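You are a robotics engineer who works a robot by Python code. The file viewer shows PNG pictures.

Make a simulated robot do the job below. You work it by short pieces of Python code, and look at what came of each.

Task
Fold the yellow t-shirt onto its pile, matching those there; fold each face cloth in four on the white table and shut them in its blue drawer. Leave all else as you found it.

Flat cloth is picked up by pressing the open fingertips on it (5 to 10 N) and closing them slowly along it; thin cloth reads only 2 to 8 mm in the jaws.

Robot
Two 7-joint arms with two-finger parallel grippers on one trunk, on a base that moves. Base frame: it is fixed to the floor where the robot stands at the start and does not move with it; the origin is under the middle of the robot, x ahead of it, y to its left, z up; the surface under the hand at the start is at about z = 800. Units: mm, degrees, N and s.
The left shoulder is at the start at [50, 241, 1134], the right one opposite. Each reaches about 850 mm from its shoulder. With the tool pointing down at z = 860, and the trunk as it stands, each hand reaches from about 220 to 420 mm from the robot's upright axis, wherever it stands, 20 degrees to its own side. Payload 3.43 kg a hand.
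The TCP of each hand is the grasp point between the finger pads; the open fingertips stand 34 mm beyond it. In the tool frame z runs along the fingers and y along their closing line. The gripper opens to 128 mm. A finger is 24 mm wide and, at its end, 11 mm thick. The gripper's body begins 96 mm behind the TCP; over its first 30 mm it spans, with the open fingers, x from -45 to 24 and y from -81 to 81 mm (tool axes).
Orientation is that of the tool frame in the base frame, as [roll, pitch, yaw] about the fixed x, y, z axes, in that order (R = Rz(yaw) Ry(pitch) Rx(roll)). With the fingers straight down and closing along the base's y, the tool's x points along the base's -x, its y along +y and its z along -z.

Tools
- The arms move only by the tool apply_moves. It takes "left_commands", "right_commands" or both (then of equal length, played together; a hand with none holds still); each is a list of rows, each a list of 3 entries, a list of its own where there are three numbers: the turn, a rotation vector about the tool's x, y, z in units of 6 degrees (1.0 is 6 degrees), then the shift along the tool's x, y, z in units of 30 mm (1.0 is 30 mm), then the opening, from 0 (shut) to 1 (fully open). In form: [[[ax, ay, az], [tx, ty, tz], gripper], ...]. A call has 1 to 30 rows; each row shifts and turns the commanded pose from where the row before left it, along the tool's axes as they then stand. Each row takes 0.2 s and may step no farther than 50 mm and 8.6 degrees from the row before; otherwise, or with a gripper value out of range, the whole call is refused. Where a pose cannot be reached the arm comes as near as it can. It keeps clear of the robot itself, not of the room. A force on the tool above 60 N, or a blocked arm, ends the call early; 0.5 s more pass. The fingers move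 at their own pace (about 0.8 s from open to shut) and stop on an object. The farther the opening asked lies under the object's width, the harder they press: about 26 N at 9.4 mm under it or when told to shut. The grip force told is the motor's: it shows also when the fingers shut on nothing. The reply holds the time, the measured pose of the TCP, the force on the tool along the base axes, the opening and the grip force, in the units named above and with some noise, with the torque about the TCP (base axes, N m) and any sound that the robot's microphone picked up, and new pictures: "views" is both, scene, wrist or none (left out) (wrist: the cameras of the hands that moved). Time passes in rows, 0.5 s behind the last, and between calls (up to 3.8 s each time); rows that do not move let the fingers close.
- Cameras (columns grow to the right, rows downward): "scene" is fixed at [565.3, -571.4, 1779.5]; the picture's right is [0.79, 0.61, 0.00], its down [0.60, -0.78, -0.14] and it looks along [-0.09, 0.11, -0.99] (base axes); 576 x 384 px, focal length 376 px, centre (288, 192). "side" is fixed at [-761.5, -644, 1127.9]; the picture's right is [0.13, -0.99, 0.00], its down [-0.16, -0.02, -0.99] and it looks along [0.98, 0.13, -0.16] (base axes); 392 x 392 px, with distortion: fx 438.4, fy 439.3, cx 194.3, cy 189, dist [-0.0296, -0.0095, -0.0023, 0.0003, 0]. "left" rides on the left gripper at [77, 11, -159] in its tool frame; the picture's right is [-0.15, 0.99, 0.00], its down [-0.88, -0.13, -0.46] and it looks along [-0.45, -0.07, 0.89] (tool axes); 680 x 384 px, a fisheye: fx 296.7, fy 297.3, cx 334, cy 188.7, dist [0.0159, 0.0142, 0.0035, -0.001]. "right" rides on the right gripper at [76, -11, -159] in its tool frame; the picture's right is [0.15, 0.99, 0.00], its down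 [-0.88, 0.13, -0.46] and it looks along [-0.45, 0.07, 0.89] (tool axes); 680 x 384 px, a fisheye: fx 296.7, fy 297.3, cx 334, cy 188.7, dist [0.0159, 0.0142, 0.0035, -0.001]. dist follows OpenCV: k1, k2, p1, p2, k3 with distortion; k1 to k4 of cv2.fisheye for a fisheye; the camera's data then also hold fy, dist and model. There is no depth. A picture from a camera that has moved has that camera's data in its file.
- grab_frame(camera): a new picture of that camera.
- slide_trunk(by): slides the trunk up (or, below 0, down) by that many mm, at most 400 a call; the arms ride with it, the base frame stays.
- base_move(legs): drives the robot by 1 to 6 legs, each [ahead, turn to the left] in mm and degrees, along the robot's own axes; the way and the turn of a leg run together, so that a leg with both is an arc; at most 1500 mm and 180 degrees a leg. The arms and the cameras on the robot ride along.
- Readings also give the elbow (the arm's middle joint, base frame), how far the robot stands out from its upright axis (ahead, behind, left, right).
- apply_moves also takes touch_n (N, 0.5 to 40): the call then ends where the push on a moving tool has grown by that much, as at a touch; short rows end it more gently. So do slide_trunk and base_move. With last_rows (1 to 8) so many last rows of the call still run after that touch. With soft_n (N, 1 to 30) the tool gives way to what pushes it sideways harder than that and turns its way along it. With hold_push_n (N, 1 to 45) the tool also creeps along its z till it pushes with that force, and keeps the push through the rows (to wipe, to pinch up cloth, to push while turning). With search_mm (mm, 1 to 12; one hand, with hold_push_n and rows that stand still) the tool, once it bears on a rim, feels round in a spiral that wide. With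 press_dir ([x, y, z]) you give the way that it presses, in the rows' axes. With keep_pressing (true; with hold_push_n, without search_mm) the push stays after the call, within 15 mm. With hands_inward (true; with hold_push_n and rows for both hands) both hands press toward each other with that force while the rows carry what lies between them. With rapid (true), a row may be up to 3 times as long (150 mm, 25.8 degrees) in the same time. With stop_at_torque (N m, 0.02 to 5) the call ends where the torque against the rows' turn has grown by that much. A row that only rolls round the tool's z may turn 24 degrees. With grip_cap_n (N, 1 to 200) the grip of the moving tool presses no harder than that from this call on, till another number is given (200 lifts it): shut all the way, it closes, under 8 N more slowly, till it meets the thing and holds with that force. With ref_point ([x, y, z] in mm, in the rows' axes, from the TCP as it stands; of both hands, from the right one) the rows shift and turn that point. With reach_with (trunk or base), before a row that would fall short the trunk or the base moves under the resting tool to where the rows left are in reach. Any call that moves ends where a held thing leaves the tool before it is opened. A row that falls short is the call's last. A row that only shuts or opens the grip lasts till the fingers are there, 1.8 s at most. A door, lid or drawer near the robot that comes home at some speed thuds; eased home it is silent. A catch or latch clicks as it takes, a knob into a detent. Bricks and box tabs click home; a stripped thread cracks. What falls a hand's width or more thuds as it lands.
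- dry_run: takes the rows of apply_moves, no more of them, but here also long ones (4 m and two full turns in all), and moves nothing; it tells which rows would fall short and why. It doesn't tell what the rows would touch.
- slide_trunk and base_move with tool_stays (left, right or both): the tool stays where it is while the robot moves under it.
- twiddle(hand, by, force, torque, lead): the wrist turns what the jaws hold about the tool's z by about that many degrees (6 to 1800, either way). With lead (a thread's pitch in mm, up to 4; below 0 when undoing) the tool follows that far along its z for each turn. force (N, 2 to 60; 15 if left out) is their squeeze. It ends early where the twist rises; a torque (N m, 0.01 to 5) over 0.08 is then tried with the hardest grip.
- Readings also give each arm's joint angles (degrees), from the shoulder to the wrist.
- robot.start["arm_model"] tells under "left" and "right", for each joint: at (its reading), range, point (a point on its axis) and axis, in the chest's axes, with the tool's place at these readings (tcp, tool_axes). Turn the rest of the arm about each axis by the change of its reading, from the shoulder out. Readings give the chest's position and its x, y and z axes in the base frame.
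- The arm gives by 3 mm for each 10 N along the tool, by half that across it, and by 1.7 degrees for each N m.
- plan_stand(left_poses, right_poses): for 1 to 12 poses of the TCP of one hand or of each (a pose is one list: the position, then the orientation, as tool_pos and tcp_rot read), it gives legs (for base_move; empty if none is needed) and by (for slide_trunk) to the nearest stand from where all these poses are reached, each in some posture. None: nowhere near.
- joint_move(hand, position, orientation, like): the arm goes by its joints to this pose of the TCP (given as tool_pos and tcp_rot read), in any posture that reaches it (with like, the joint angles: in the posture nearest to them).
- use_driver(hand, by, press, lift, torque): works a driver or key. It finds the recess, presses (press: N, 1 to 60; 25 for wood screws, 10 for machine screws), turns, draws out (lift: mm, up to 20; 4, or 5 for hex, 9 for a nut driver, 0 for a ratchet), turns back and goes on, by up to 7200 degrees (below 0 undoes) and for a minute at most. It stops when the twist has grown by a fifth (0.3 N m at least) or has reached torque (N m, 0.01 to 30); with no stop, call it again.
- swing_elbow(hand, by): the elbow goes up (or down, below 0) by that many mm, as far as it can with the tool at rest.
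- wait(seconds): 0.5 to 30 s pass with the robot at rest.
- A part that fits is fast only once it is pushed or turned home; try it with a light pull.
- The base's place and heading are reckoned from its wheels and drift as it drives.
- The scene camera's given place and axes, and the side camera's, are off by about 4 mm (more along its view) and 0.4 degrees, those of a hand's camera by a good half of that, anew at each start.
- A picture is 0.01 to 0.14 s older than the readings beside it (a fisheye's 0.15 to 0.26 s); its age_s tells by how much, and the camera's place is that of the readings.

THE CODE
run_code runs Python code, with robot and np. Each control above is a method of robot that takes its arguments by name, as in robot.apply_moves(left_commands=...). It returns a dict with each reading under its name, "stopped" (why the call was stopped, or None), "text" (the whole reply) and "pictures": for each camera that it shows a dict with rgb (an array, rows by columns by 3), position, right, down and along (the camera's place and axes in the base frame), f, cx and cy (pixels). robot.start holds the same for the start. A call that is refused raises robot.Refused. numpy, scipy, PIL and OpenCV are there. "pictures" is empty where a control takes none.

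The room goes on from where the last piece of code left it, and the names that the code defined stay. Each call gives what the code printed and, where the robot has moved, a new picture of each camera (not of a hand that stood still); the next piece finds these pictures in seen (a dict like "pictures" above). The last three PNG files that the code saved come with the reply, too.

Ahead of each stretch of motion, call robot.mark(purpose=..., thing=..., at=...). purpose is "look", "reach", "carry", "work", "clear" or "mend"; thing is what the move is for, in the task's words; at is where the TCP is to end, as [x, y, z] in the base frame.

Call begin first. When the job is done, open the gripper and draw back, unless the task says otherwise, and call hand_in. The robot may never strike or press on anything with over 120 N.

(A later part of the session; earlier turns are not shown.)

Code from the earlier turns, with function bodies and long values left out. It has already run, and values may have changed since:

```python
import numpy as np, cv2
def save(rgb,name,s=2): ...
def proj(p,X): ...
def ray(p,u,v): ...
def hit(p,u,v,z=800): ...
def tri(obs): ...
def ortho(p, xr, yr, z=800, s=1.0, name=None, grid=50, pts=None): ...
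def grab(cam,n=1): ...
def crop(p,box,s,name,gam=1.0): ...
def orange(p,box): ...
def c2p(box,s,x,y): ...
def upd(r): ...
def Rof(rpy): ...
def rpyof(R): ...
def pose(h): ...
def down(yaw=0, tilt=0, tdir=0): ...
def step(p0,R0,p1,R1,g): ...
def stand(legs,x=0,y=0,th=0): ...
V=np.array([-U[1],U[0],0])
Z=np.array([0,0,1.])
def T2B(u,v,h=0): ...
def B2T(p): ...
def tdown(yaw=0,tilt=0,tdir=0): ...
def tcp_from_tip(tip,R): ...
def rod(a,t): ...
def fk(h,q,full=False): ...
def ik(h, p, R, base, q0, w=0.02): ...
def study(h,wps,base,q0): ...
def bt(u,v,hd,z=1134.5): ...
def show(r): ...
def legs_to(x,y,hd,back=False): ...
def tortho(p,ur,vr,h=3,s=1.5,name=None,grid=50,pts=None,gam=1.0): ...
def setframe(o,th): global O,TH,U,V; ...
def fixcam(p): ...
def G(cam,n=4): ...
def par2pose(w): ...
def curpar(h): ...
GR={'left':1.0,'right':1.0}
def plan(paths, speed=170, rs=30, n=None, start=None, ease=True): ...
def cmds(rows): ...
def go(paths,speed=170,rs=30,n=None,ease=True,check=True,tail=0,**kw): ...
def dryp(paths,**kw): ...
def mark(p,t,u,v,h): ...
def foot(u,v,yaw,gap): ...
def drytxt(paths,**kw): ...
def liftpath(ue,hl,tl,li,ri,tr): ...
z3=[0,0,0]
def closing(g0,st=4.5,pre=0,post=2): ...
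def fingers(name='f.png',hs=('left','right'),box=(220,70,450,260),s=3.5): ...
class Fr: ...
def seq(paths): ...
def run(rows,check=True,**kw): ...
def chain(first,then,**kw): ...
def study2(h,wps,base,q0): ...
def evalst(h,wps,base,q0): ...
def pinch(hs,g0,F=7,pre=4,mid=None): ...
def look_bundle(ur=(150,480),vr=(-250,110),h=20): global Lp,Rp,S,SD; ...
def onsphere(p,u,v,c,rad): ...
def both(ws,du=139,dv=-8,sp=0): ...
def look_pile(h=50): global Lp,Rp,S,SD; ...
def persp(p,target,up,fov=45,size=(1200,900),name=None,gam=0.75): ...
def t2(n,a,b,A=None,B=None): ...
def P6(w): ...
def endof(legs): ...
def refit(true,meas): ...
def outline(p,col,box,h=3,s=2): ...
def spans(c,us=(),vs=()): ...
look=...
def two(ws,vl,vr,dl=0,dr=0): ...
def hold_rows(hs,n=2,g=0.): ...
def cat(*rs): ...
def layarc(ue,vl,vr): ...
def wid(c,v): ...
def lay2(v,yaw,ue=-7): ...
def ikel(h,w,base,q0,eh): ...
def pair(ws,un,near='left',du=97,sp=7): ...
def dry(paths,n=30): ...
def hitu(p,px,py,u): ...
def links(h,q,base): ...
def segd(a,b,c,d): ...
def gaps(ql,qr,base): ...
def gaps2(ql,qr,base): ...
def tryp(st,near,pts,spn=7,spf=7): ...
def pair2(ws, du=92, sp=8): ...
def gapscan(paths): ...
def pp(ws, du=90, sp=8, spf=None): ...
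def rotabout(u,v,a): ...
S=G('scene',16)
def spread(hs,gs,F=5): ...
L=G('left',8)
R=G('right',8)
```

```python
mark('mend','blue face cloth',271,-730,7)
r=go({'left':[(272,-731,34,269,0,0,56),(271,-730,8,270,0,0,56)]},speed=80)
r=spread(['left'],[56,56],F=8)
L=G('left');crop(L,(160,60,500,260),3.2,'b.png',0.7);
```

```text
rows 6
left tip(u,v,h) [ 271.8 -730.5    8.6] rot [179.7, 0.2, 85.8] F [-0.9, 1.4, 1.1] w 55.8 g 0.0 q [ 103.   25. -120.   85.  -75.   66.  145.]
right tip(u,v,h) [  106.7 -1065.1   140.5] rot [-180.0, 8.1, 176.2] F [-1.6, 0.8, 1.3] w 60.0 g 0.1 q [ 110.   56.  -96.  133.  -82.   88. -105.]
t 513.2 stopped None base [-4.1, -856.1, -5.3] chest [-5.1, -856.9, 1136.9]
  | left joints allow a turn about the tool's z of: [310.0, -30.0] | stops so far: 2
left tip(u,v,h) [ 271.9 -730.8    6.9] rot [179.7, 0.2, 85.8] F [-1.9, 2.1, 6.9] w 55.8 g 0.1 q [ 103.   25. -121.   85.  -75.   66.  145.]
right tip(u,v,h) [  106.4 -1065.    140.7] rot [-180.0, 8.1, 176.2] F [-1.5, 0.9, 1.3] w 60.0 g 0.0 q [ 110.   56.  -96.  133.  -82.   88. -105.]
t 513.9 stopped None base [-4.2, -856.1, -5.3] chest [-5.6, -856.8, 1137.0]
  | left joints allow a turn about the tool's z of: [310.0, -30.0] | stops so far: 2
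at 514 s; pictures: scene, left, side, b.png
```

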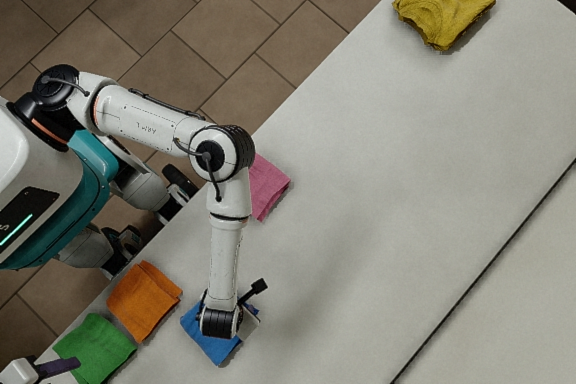

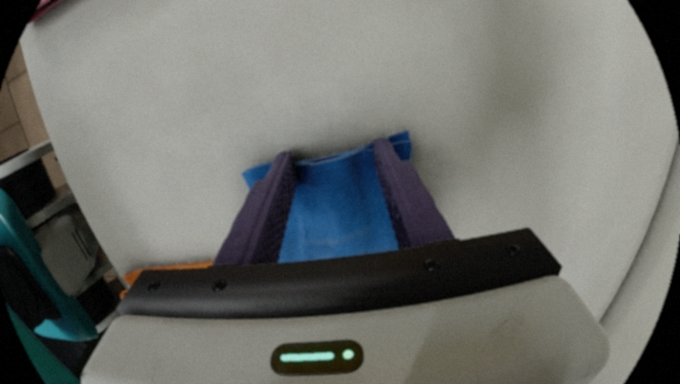

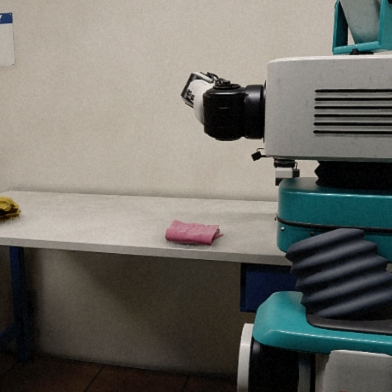

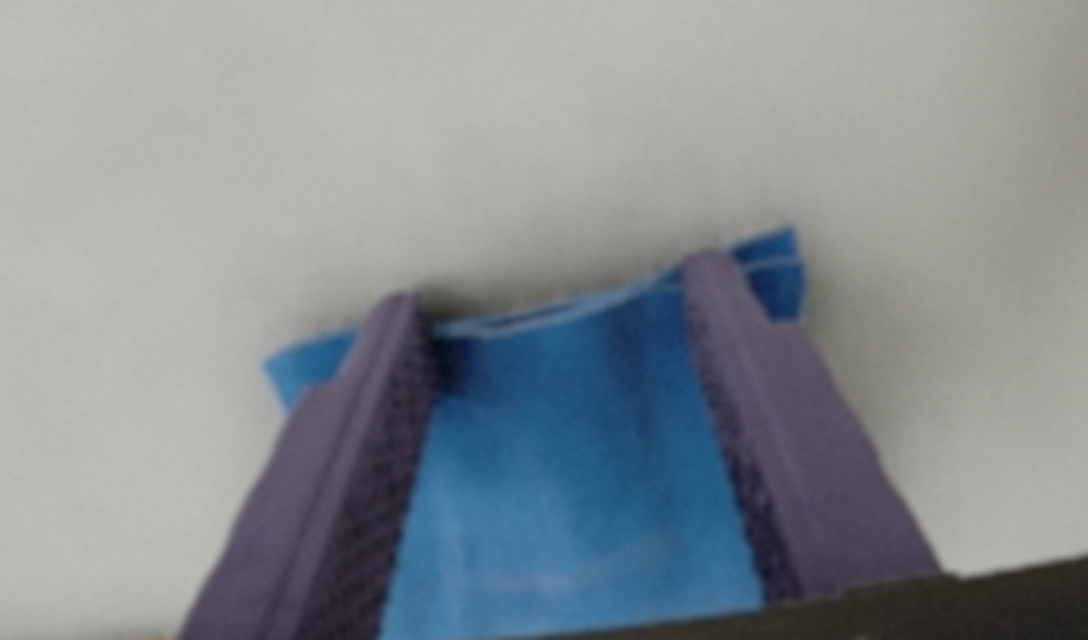

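```python
mark('mend','blue face cloth',268,-795,100)
r=pinch(['left'],56,F=8,pre=1,mid=[42,28,16])
r=run(hold_rows(['left'],2,0))
r=go({'left':[(271,-734,32,270,0,0,0),(270,-752,64,270,0,0,0),(268,-795,102,270,0,0,0)]},speed=70)
L=G('left',8);R=G('right',8)
look(((170,370),(-920,-720)),h=3,s=3,cams=(L,R))
persp(L,T2B(270,-790,45),V*1.0+0*Z,fov=42,size=(1200,1000),name='a.png',gam=0.5)
persp(R,T2B(260,-820,45),Z,fov=32,size=(1100,800),name='b.png',gam=0.6);
```

```text
pinch s 2.6000000000000227
left tip(u,v,h) [ 271.9 -731.3    7.2] rot [179.6, 0.2, 85.8] F [-0.4, 1.1, 7.8] w 17.4 g 3.4 q [ 103.   25. -120.   85.  -75.   66.  145.]
right tip(u,v,h) [  106.4 -1065.2   140.6] rot [-180.0, 8.1, 176.2] F [-1.5, 0.9, 1.3] w 60.0 g 0.1 q [ 110.   56.  -96.  133.  -82.   88. -105.]
t 516.5 stopped None base [-4.1, -856.1, -5.3] chest [-5.5, -857.0, 1136.9]
  | left joints allow a turn about the tool's z of: [310.0, -30.0] | stops so far: 2
rows 2
left tip(u,v,h) [ 272.9 -731.2    7.5] rot [179.7, 0.2, 85.7] F [-0.2, 1.1, 10.1] w 9.9 g 24.8 q [ 103.   25. -120.   85.  -75.   66.  145.]
right tip(u,v,h) [  106.2 -1065.1   140.7] rot [-180.0, 8.1, 176.2] F [-1.5, 1.0, 1.3] w 60.0 g 0.0 q [ 110.   56.  -96.  133.  -82.   88. -105.]
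t 518.5 stopped None base [-4.1, -856.1, -5.3] chest [-5.7, -856.9, 1136.9]
  | left joints allow a turn about the tool's z of: [310.0, -30.0] | stops so far: 2
rows 11
left tip(u,v,h) [ 267.  -794.4   97.6] rot [180.0, 0.0, 85.7] F [0.4, 0.3, -0.5] w 9.9 g 24.9 q [ 110.   17. -114.   81.  -68.   76.  149.]
right tip(u,v,h) [  106.8 -1065.    140.5] rot [-180.0, 8.1, 176.2] F [-1.3, 0.8, 2.0] w 60.0 g 0.1 q [ 110.   56.  -96.  133.  -82.   88. -105.]
t 521.3 stopped None base [-4.1, -856.1, -5.3] chest [-4.9, -856.8, 1136.9]
  | left joints allow a turn about the tool's z of: [320.0, -40.0] | stops so far: 2
at 521 s; pictures: scene, left, side, o.png, a.png, b.png
```

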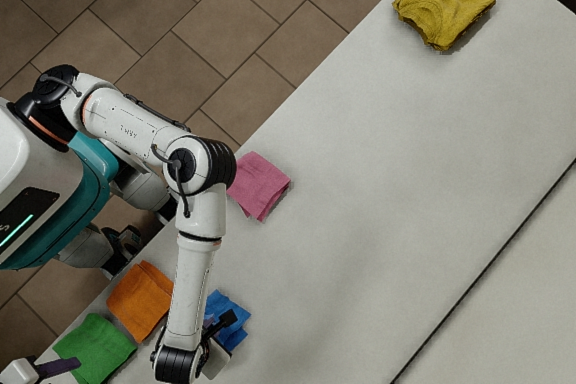

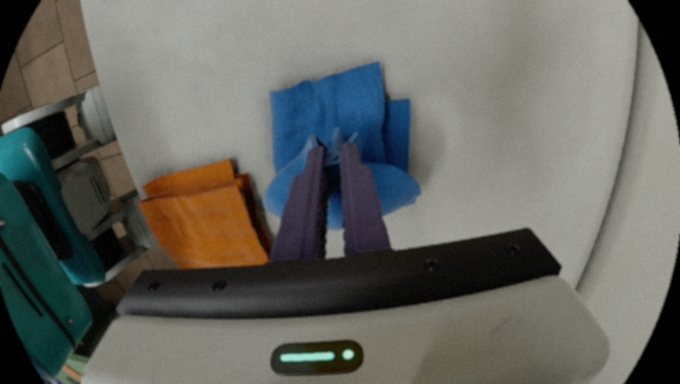

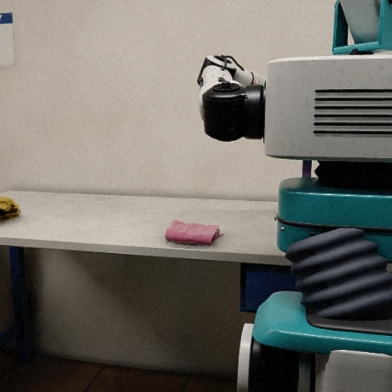

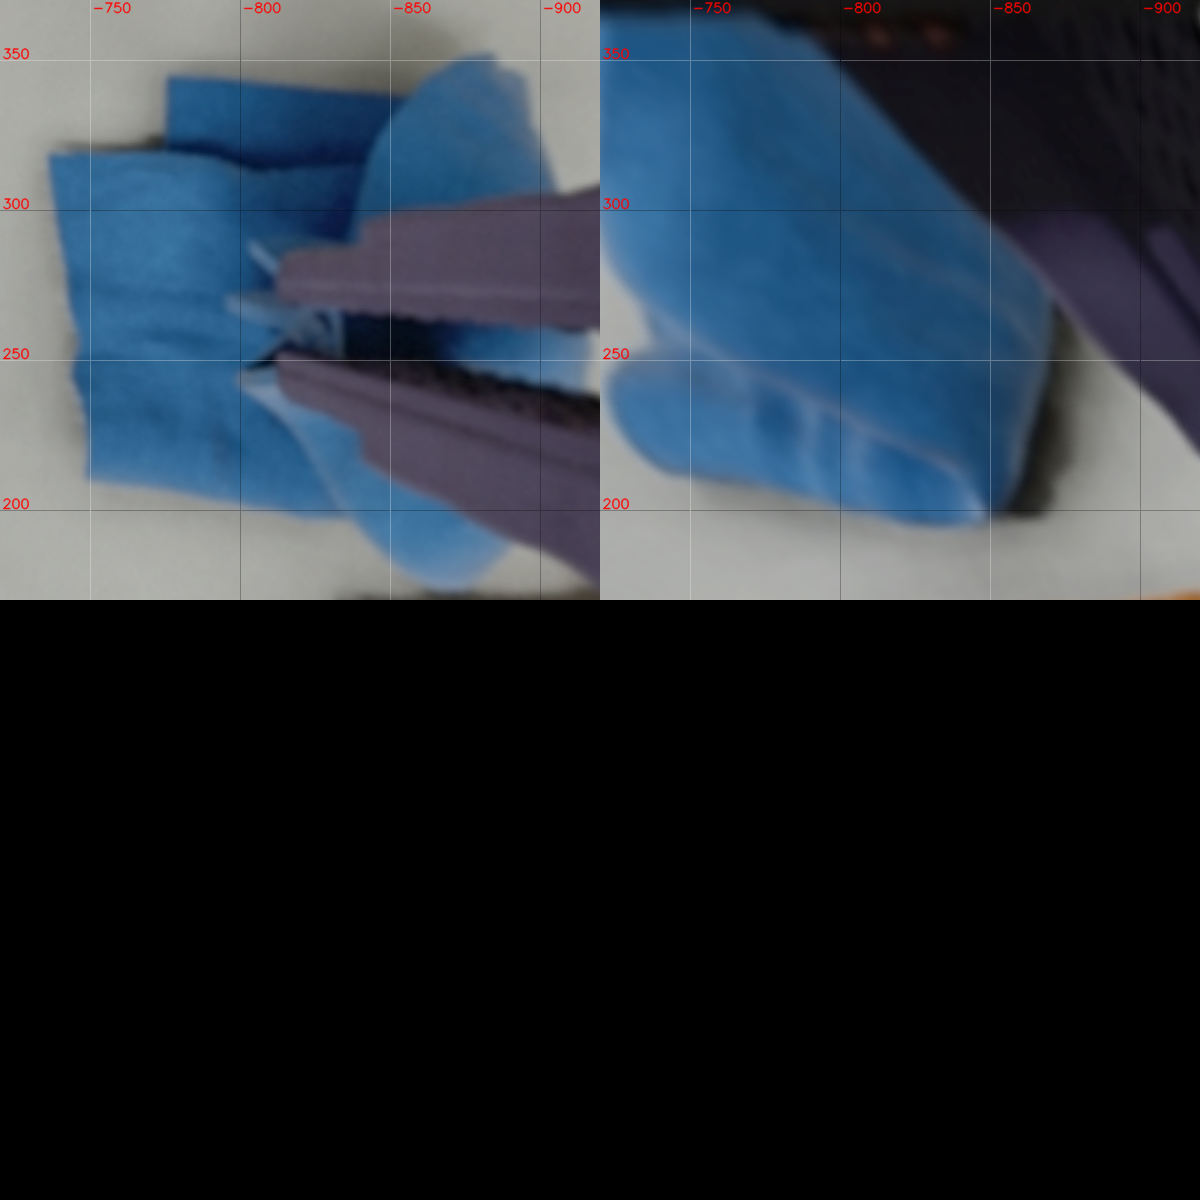

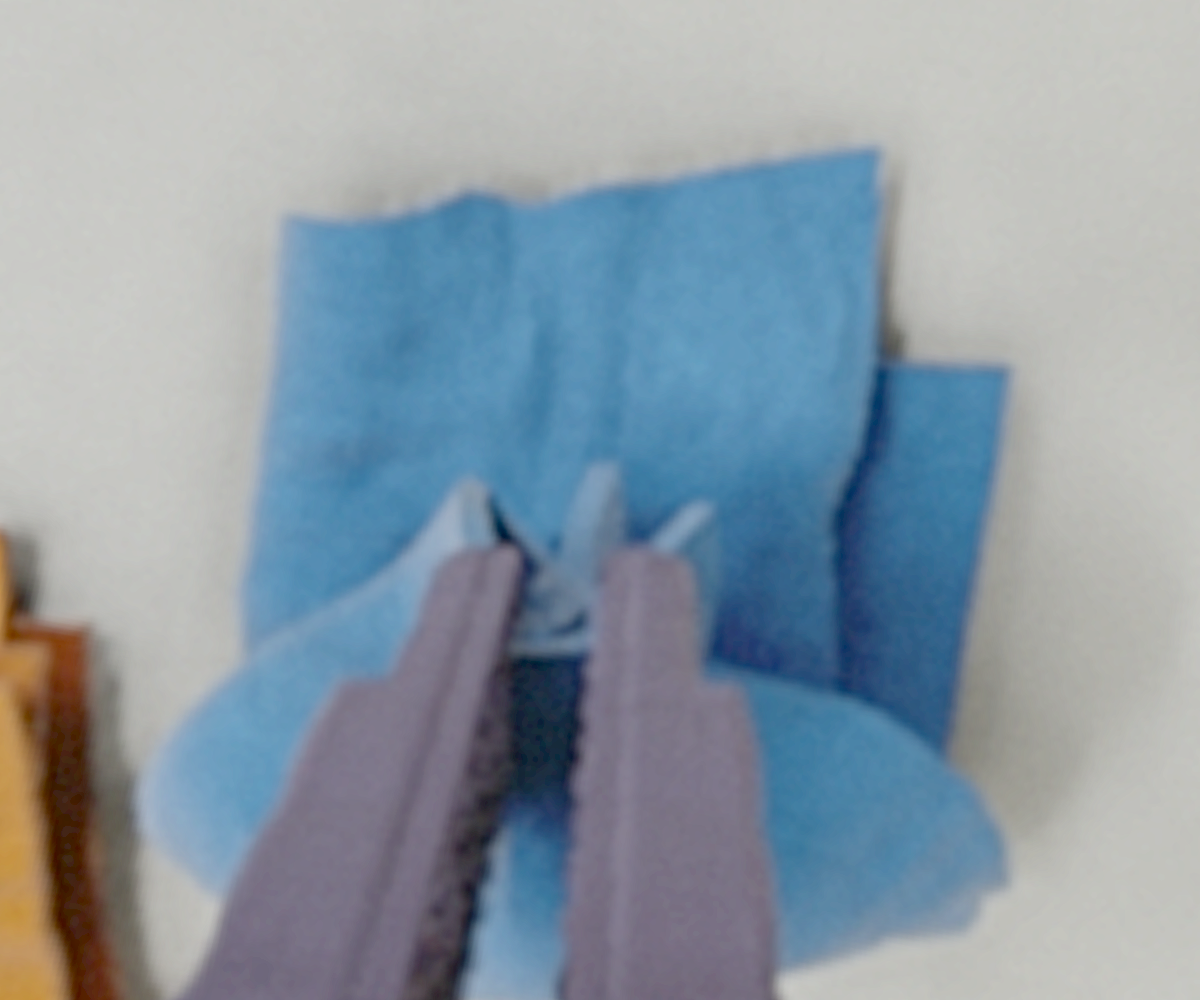

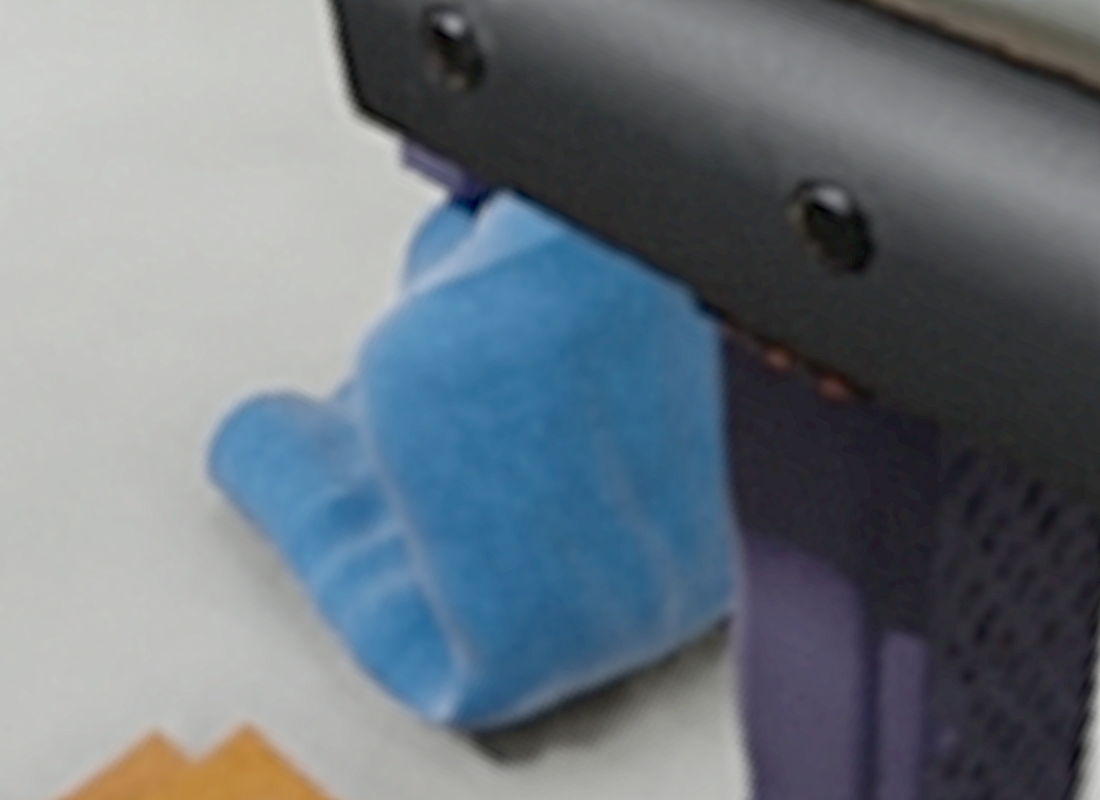

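```python
mark('mend','blue face cloth',266,-870,175)
r=go({'left':[(267,-830,140,270,0,0,0),(266,-870,175,270,0,0,0)]},speed=70)
L=G('left',8);R=G('right',8);S=G('scene')
look(((160,360),(-920,-720)),h=3,s=3,cams=(L,R,S))
persp(L,T2B(270,-810,45),V*1.0+0*Z,fov=40,size=(1200,1000),name='a.png',gam=0.5)
persp(R,T2B(260,-830,55),Z,fov=36,size=(1100,800),name='b.png',gam=0.6);
```

```text
rows 10
left tip(u,v,h) [ 266.5 -870.3  174.9] rot [-180.0, 0.0, 86.2] F [-0.8, -1.1, 0.1] w 9.9 g 24.7 q [ 114.    4. -108.   67.  -62.   86.  149.]
right tip(u,v,h) [  106.8 -1065.    140.5] rot [-180.0, 8.1, 176.2] F [-1.4, 0.8, 1.8] w 60.0 g 0.0 q [ 110.   56.  -96.  133.  -82.   88. -105.]
t 523.6 stopped None base [-4.1, -856.1, -5.3] chest [-4.9, -856.9, 1136.9]
  | left joints allow a turn about the tool's z of: [320.0, -40.0] | stops so far: 2
at 524 s; pictures: scene, left, side, o.png, a.png, b.png
```

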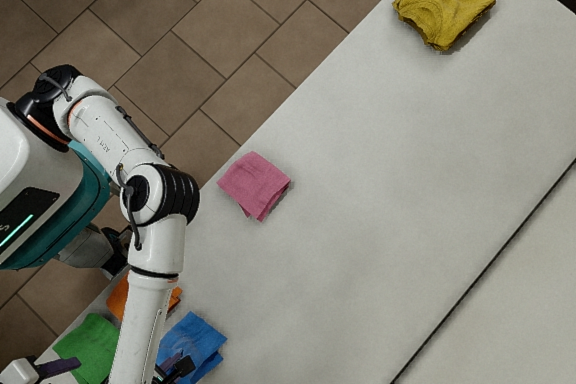

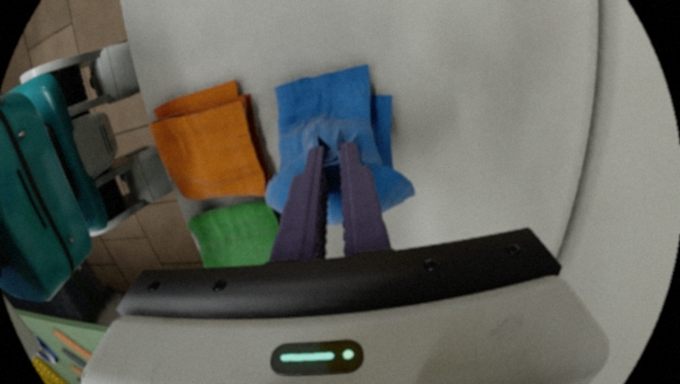

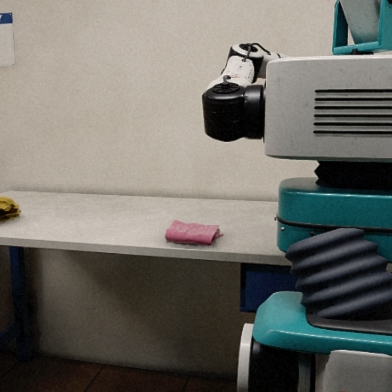

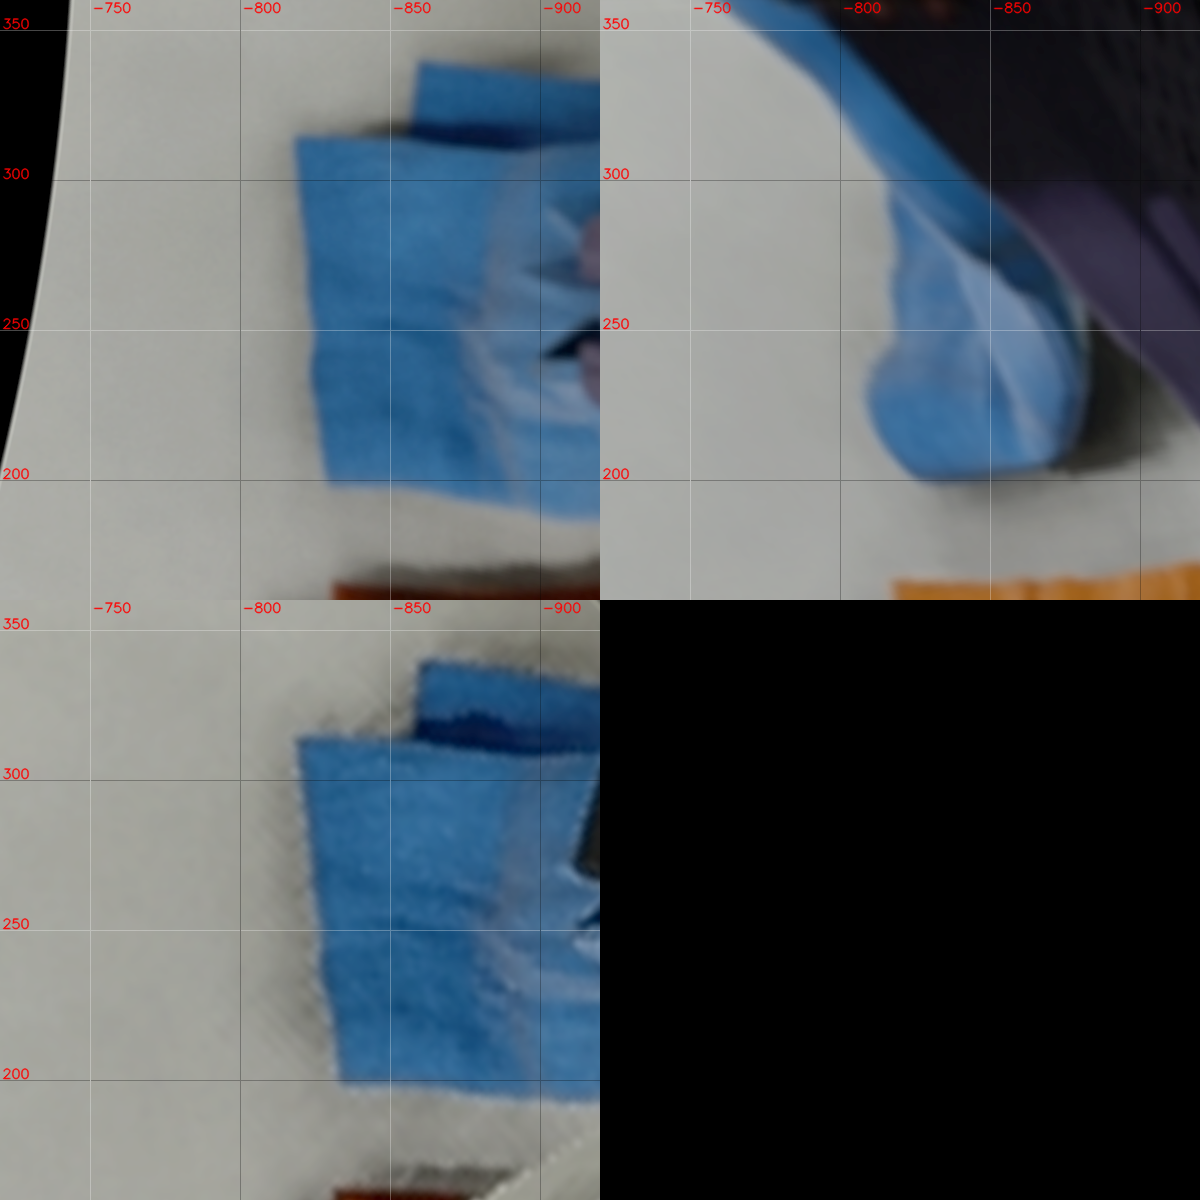

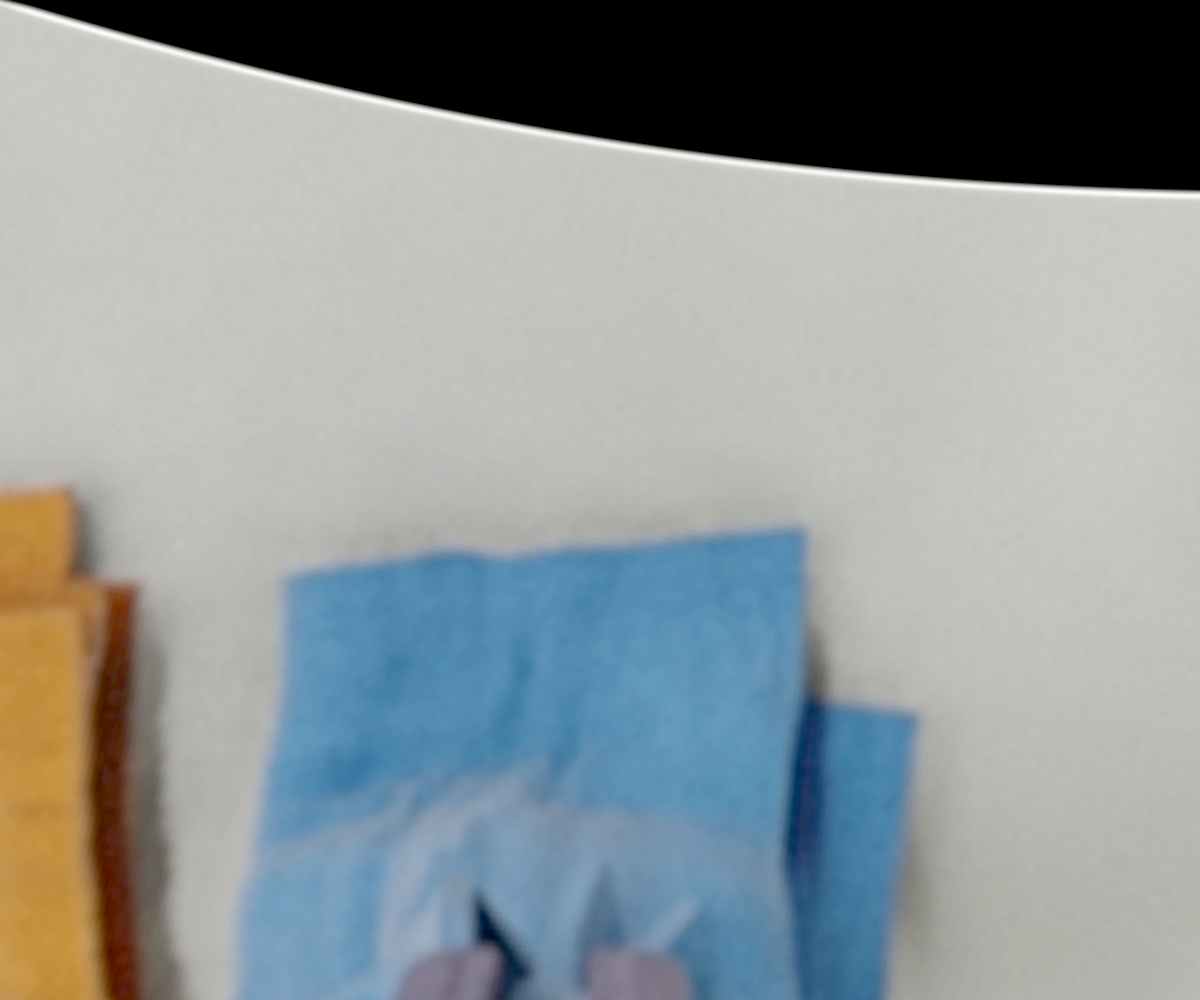

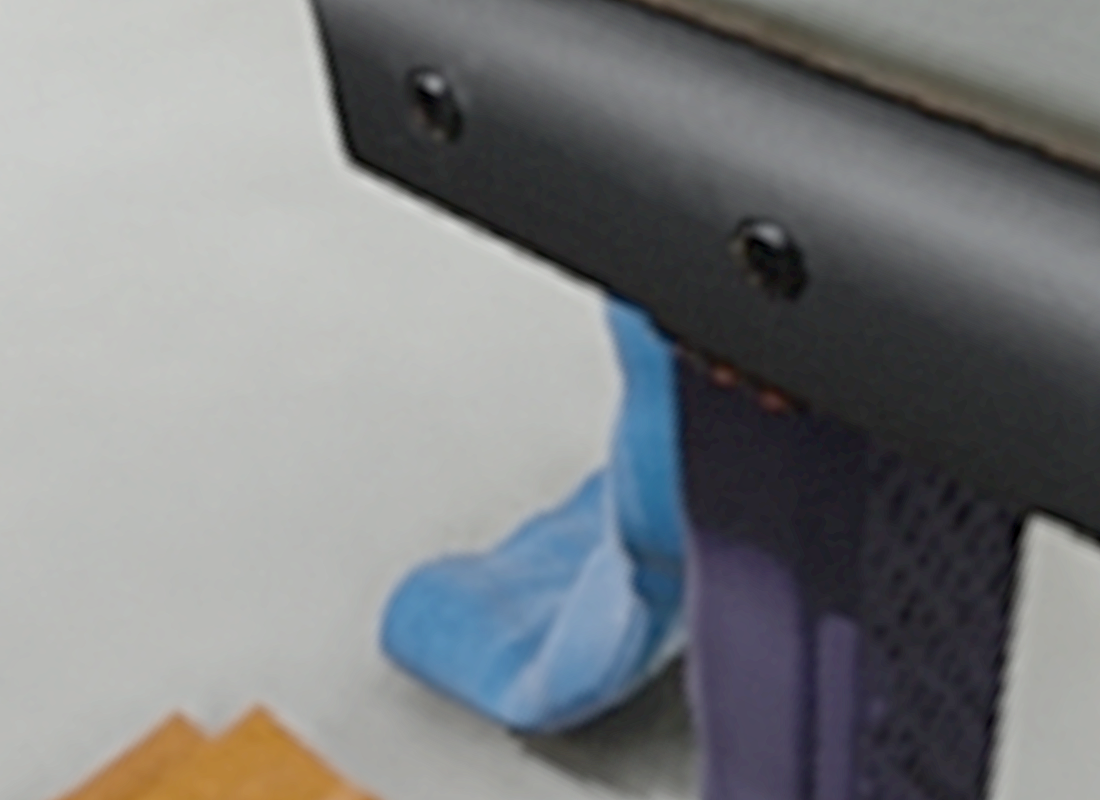

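```python
mark('mend','blue face cloth',266,-840,245)
r=go({'left':[(266,-850,210,270,0,0,0),(266,-840,245,270,0,0,0)]},speed=70)
L=G('left',8);R=G('right',8);S=G('scene',8)
look(((170,370),(-960,-760)),h=3,s=3,cams=(L,R,S))
persp(S,T2B(266,-860,80),Z,fov=20,size=(1100,900),name='a.png',gam=0.5)
persp(R,T2B(260,-860,55),Z,fov=40,size=(1100,800),name='b.png',gam=0.6);
```

```text
rows 8
left tip(u,v,h) [ 266.2 -839.6  245. ] rot [-180.0, 0.1, 86.2] F [-0.8, -1.0, -0.6] w 9.9 g 24.6 q [ 120.    8. -105.   65.  -59.   94.  146.]
right tip(u,v,h) [  106.8 -1065.    140.5] rot [-180.0, 8.1, 176.2] F [-1.4, 0.7, 1.9] w 60.0 g 0.0 q [ 110.   56.  -96.  133.  -82.   88. -105.]
t 526.0 stopped None base [-4.1, -856.1, -5.3] chest [-4.9, -856.8, 1136.9]
  | left joints allow a turn about the tool's z of: [320.0, -30.0] | stops so far: 2
at 532 s; pictures: scene, left, side, o.png, a.png, b.png
```

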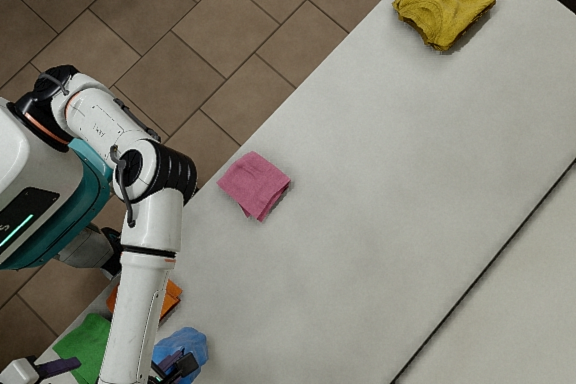

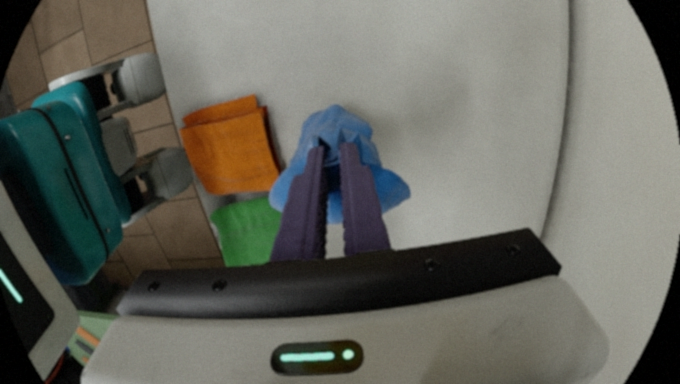

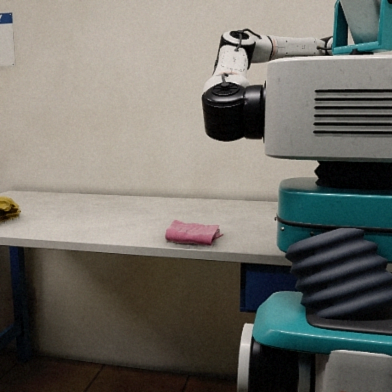

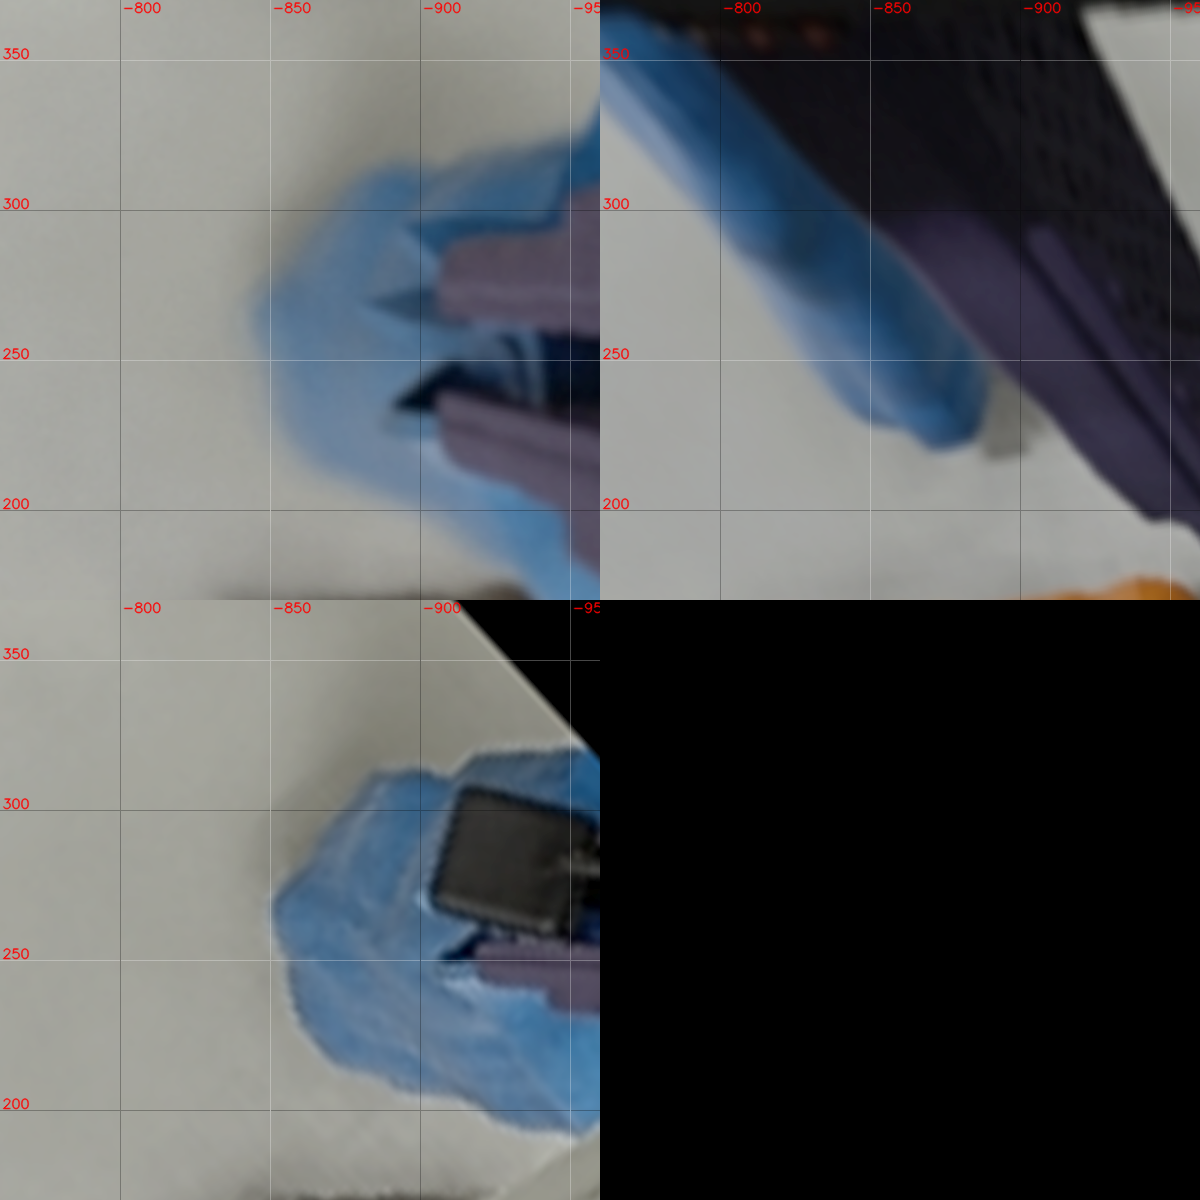

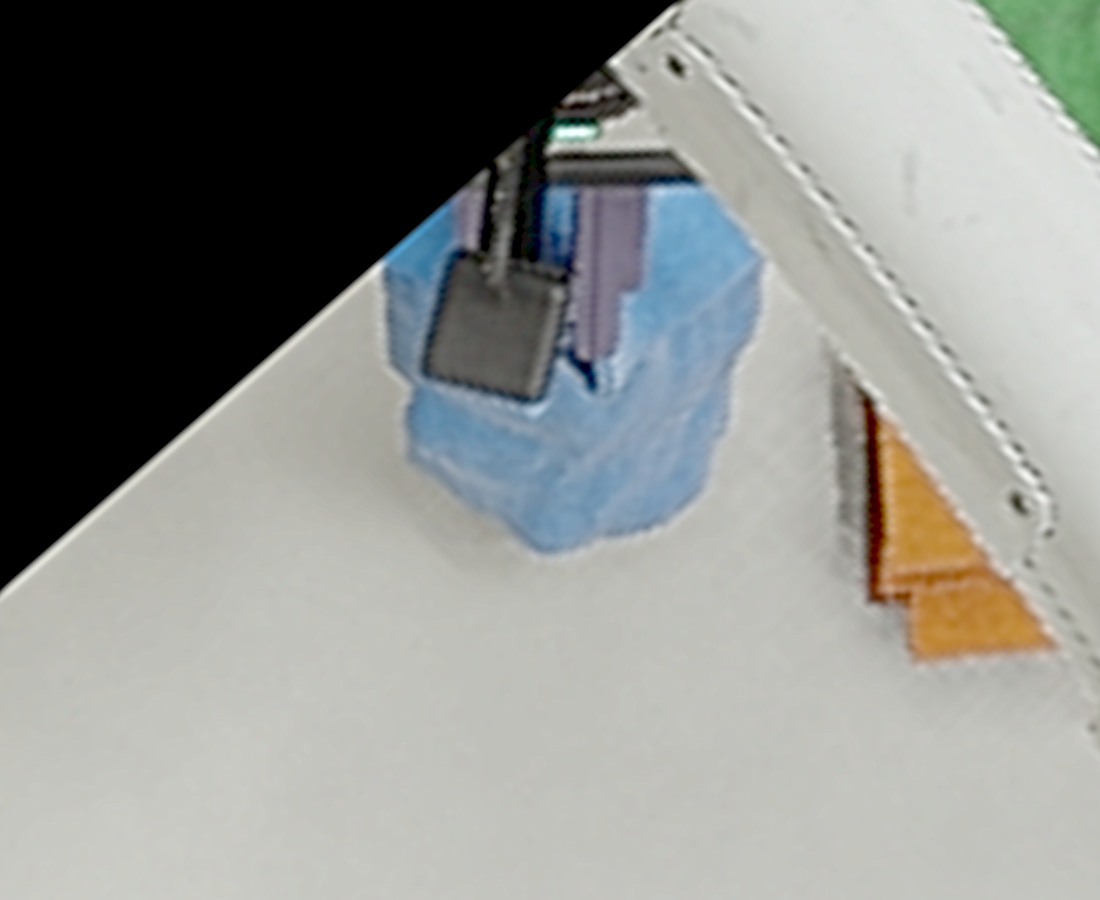

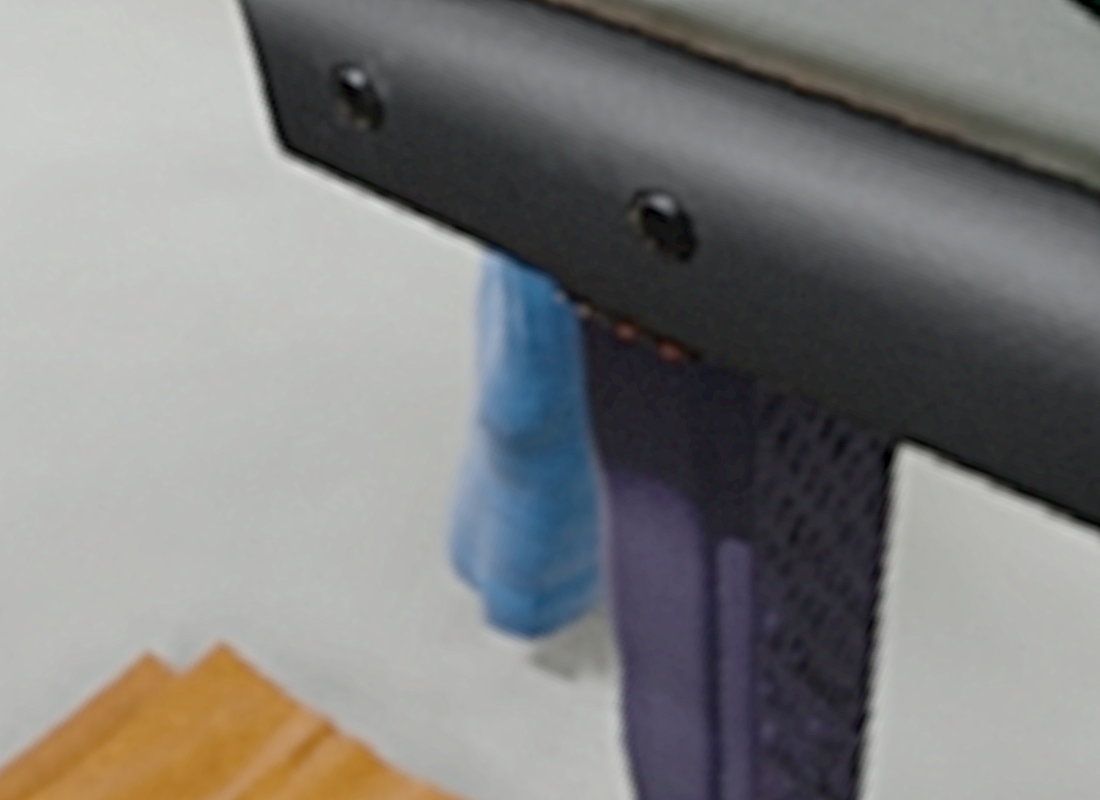

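```python
mark('mend','blue face cloth',270,-810,190)
r=go({'left':[(268,-800,266,270,0,0,0),(270,-690,268,270,0,0,0),(270,-645,262,270,0,0,0)]},speed=130)
r=go({'left':[(270,-690,240,270,0,0,0),(270,-750,218,270,0,0,0),(270,-810,190,270,0,0,0)]},speed=110)
L=G('left',4);R=G('right',4);S=G('scene',4)
look(((170,370),(-910,-710)),h=3,s=3,cams=(L,R,S))
persp(R,T2B(260,-820,55),Z,fov=36,size=(1100,800),name='b.png',gam=0.6);
```

```text
rows 10
left tip(u,v,h) [ 270.3 -645.7  261.8] rot [-179.7, -0.4, 85.6] F [-0.7, 0.5, -1.0] w 9.9 g 24.4 q [ 124.   34. -109.   78.  -63.   98.  131.]
right tip(u,v,h) [  106.8 -1065.1   140.4] rot [-180.0, 8.1, 176.2] F [-1.3, 0.2, 1.1] w 60.0 g 0.1 q [ 110.   56.  -96.  133.  -82.   88. -105.]
t 534.2 stopped None base [-4.1, -856.1, -5.3] chest [-4.9, -856.9, 1137.8]
  | left joints allow a turn about the tool's z of: [300.0, -40.0] | stops so far: 2
rows 11
left tip(u,v,h) [ 270.8 -810.2  190.9] rot [179.7, 0.2, 86.1] F [-1.1, 0.9, -0.6] w 9.9 g 24.7 q [ 116.   14. -107.   74.  -63.   87.  147.]
right tip(u,v,h) [  106.8 -1065.    140.5] rot [-180.0, 8.1, 176.2] F [-1.2, 0.2, 1.3] w 60.0 g 0.1 q [ 110.   56.  -96.  133.  -82.   88. -105.]
t 537.4 stopped None base [-4.1, -856.1, -5.3] chest [-5.0, -856.8, 1137.8]
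  | left joints allow a turn about the tool's z of: [320.0, -40.0] | stops so far: 2
at 537 s; pictures: scene, left, side, o.png, b.png
```

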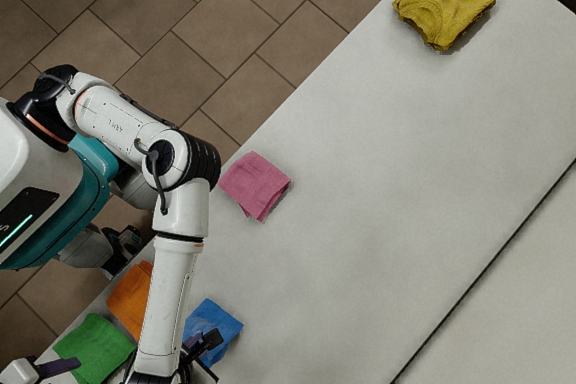

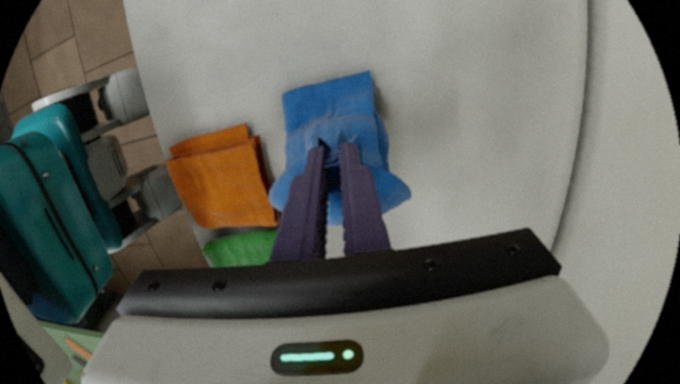

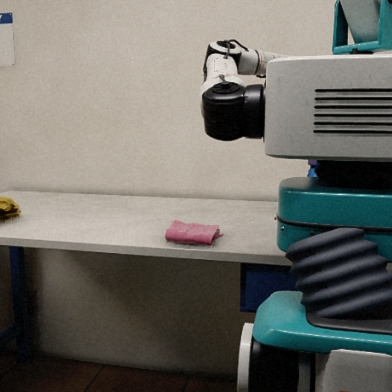

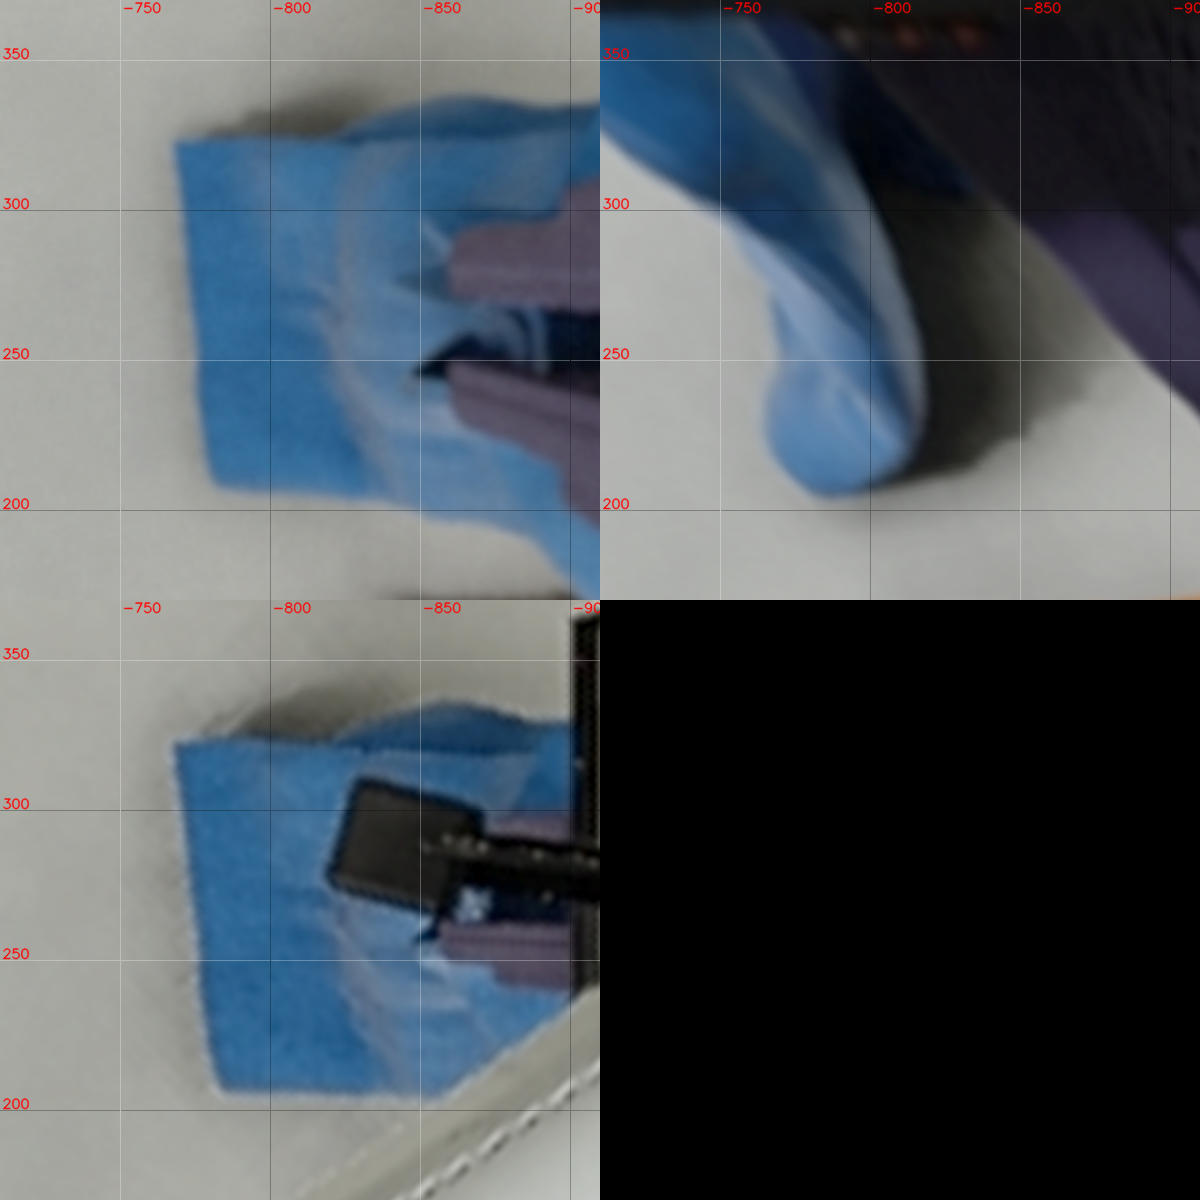

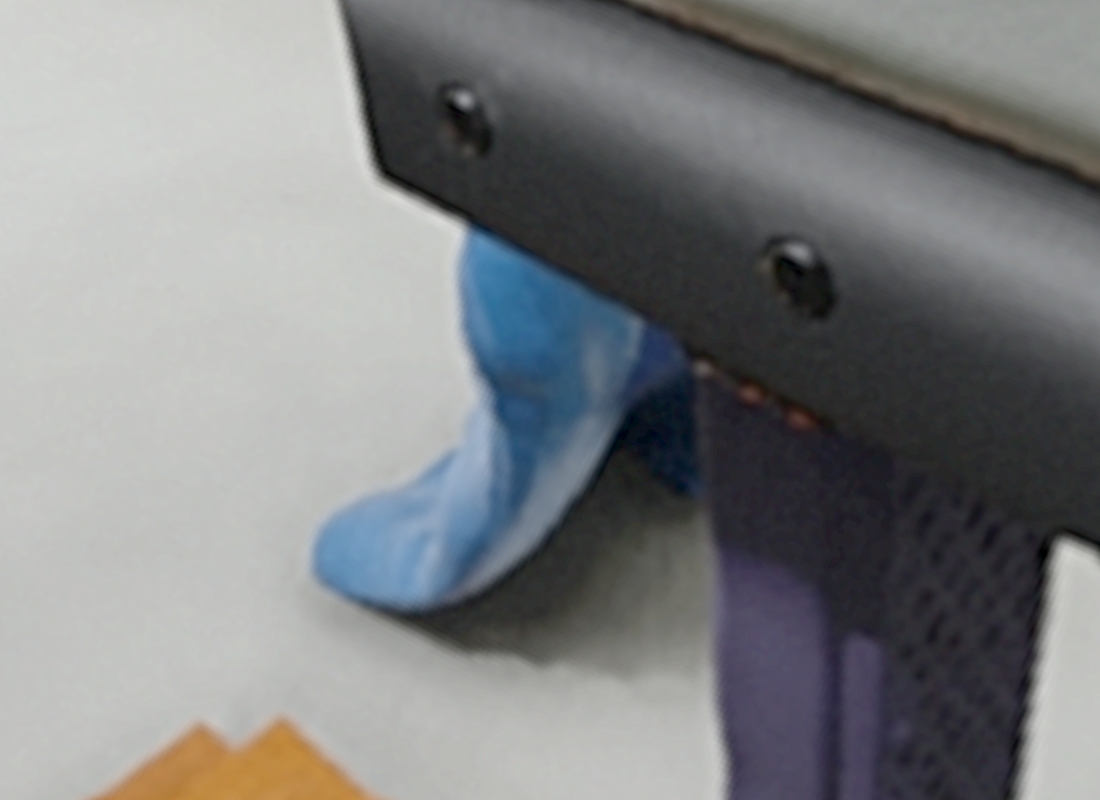

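```python
mark('mend','blue face cloth',285,-530,262)
r=go({'left':[(272,-790,250,270,0,3,0),(278,-680,278,270,0,14,0),(285,-530,268,270,0,28,0)]},speed=150)
D=G('side',8);S=G('scene',4);L=G('left',4)
persp(D,T2B(285,-550,130),Z,fov=20,size=(1000,1000),name='a.png',gam=0.6)
look(((180,380),(-660,-460)),h=3,s=2.5,cams=(L,S))
```

```text
rows 13
left tip(u,v,h) [ 285.8 -529.7  267.8] rot [-179.8, -28.1, 85.8] F [0.0, -0.5, 0.7] w 9.9 g 24.3 q [ 128.   30. -121.   76.  -80.  106.  125.]
right tip(u,v,h) [  106.6 -1065.3   140.2] rot [-180.0, 8.1, 176.2] F [-1.5, 0.1, 0.8] w 60.0 g 0.1 q [ 110.   56.  -96.  133.  -82.   88. -105.]
t 540.5 stopped None base [-4.1, -856.1, -5.3] chest [-4.9, -856.8, 1136.9]
  | left joints allow a turn about the tool's z of: [290.0, -50.0] | stops so far: 2
at 544 s; pictures: scene, left, side, a.png, o.png
```

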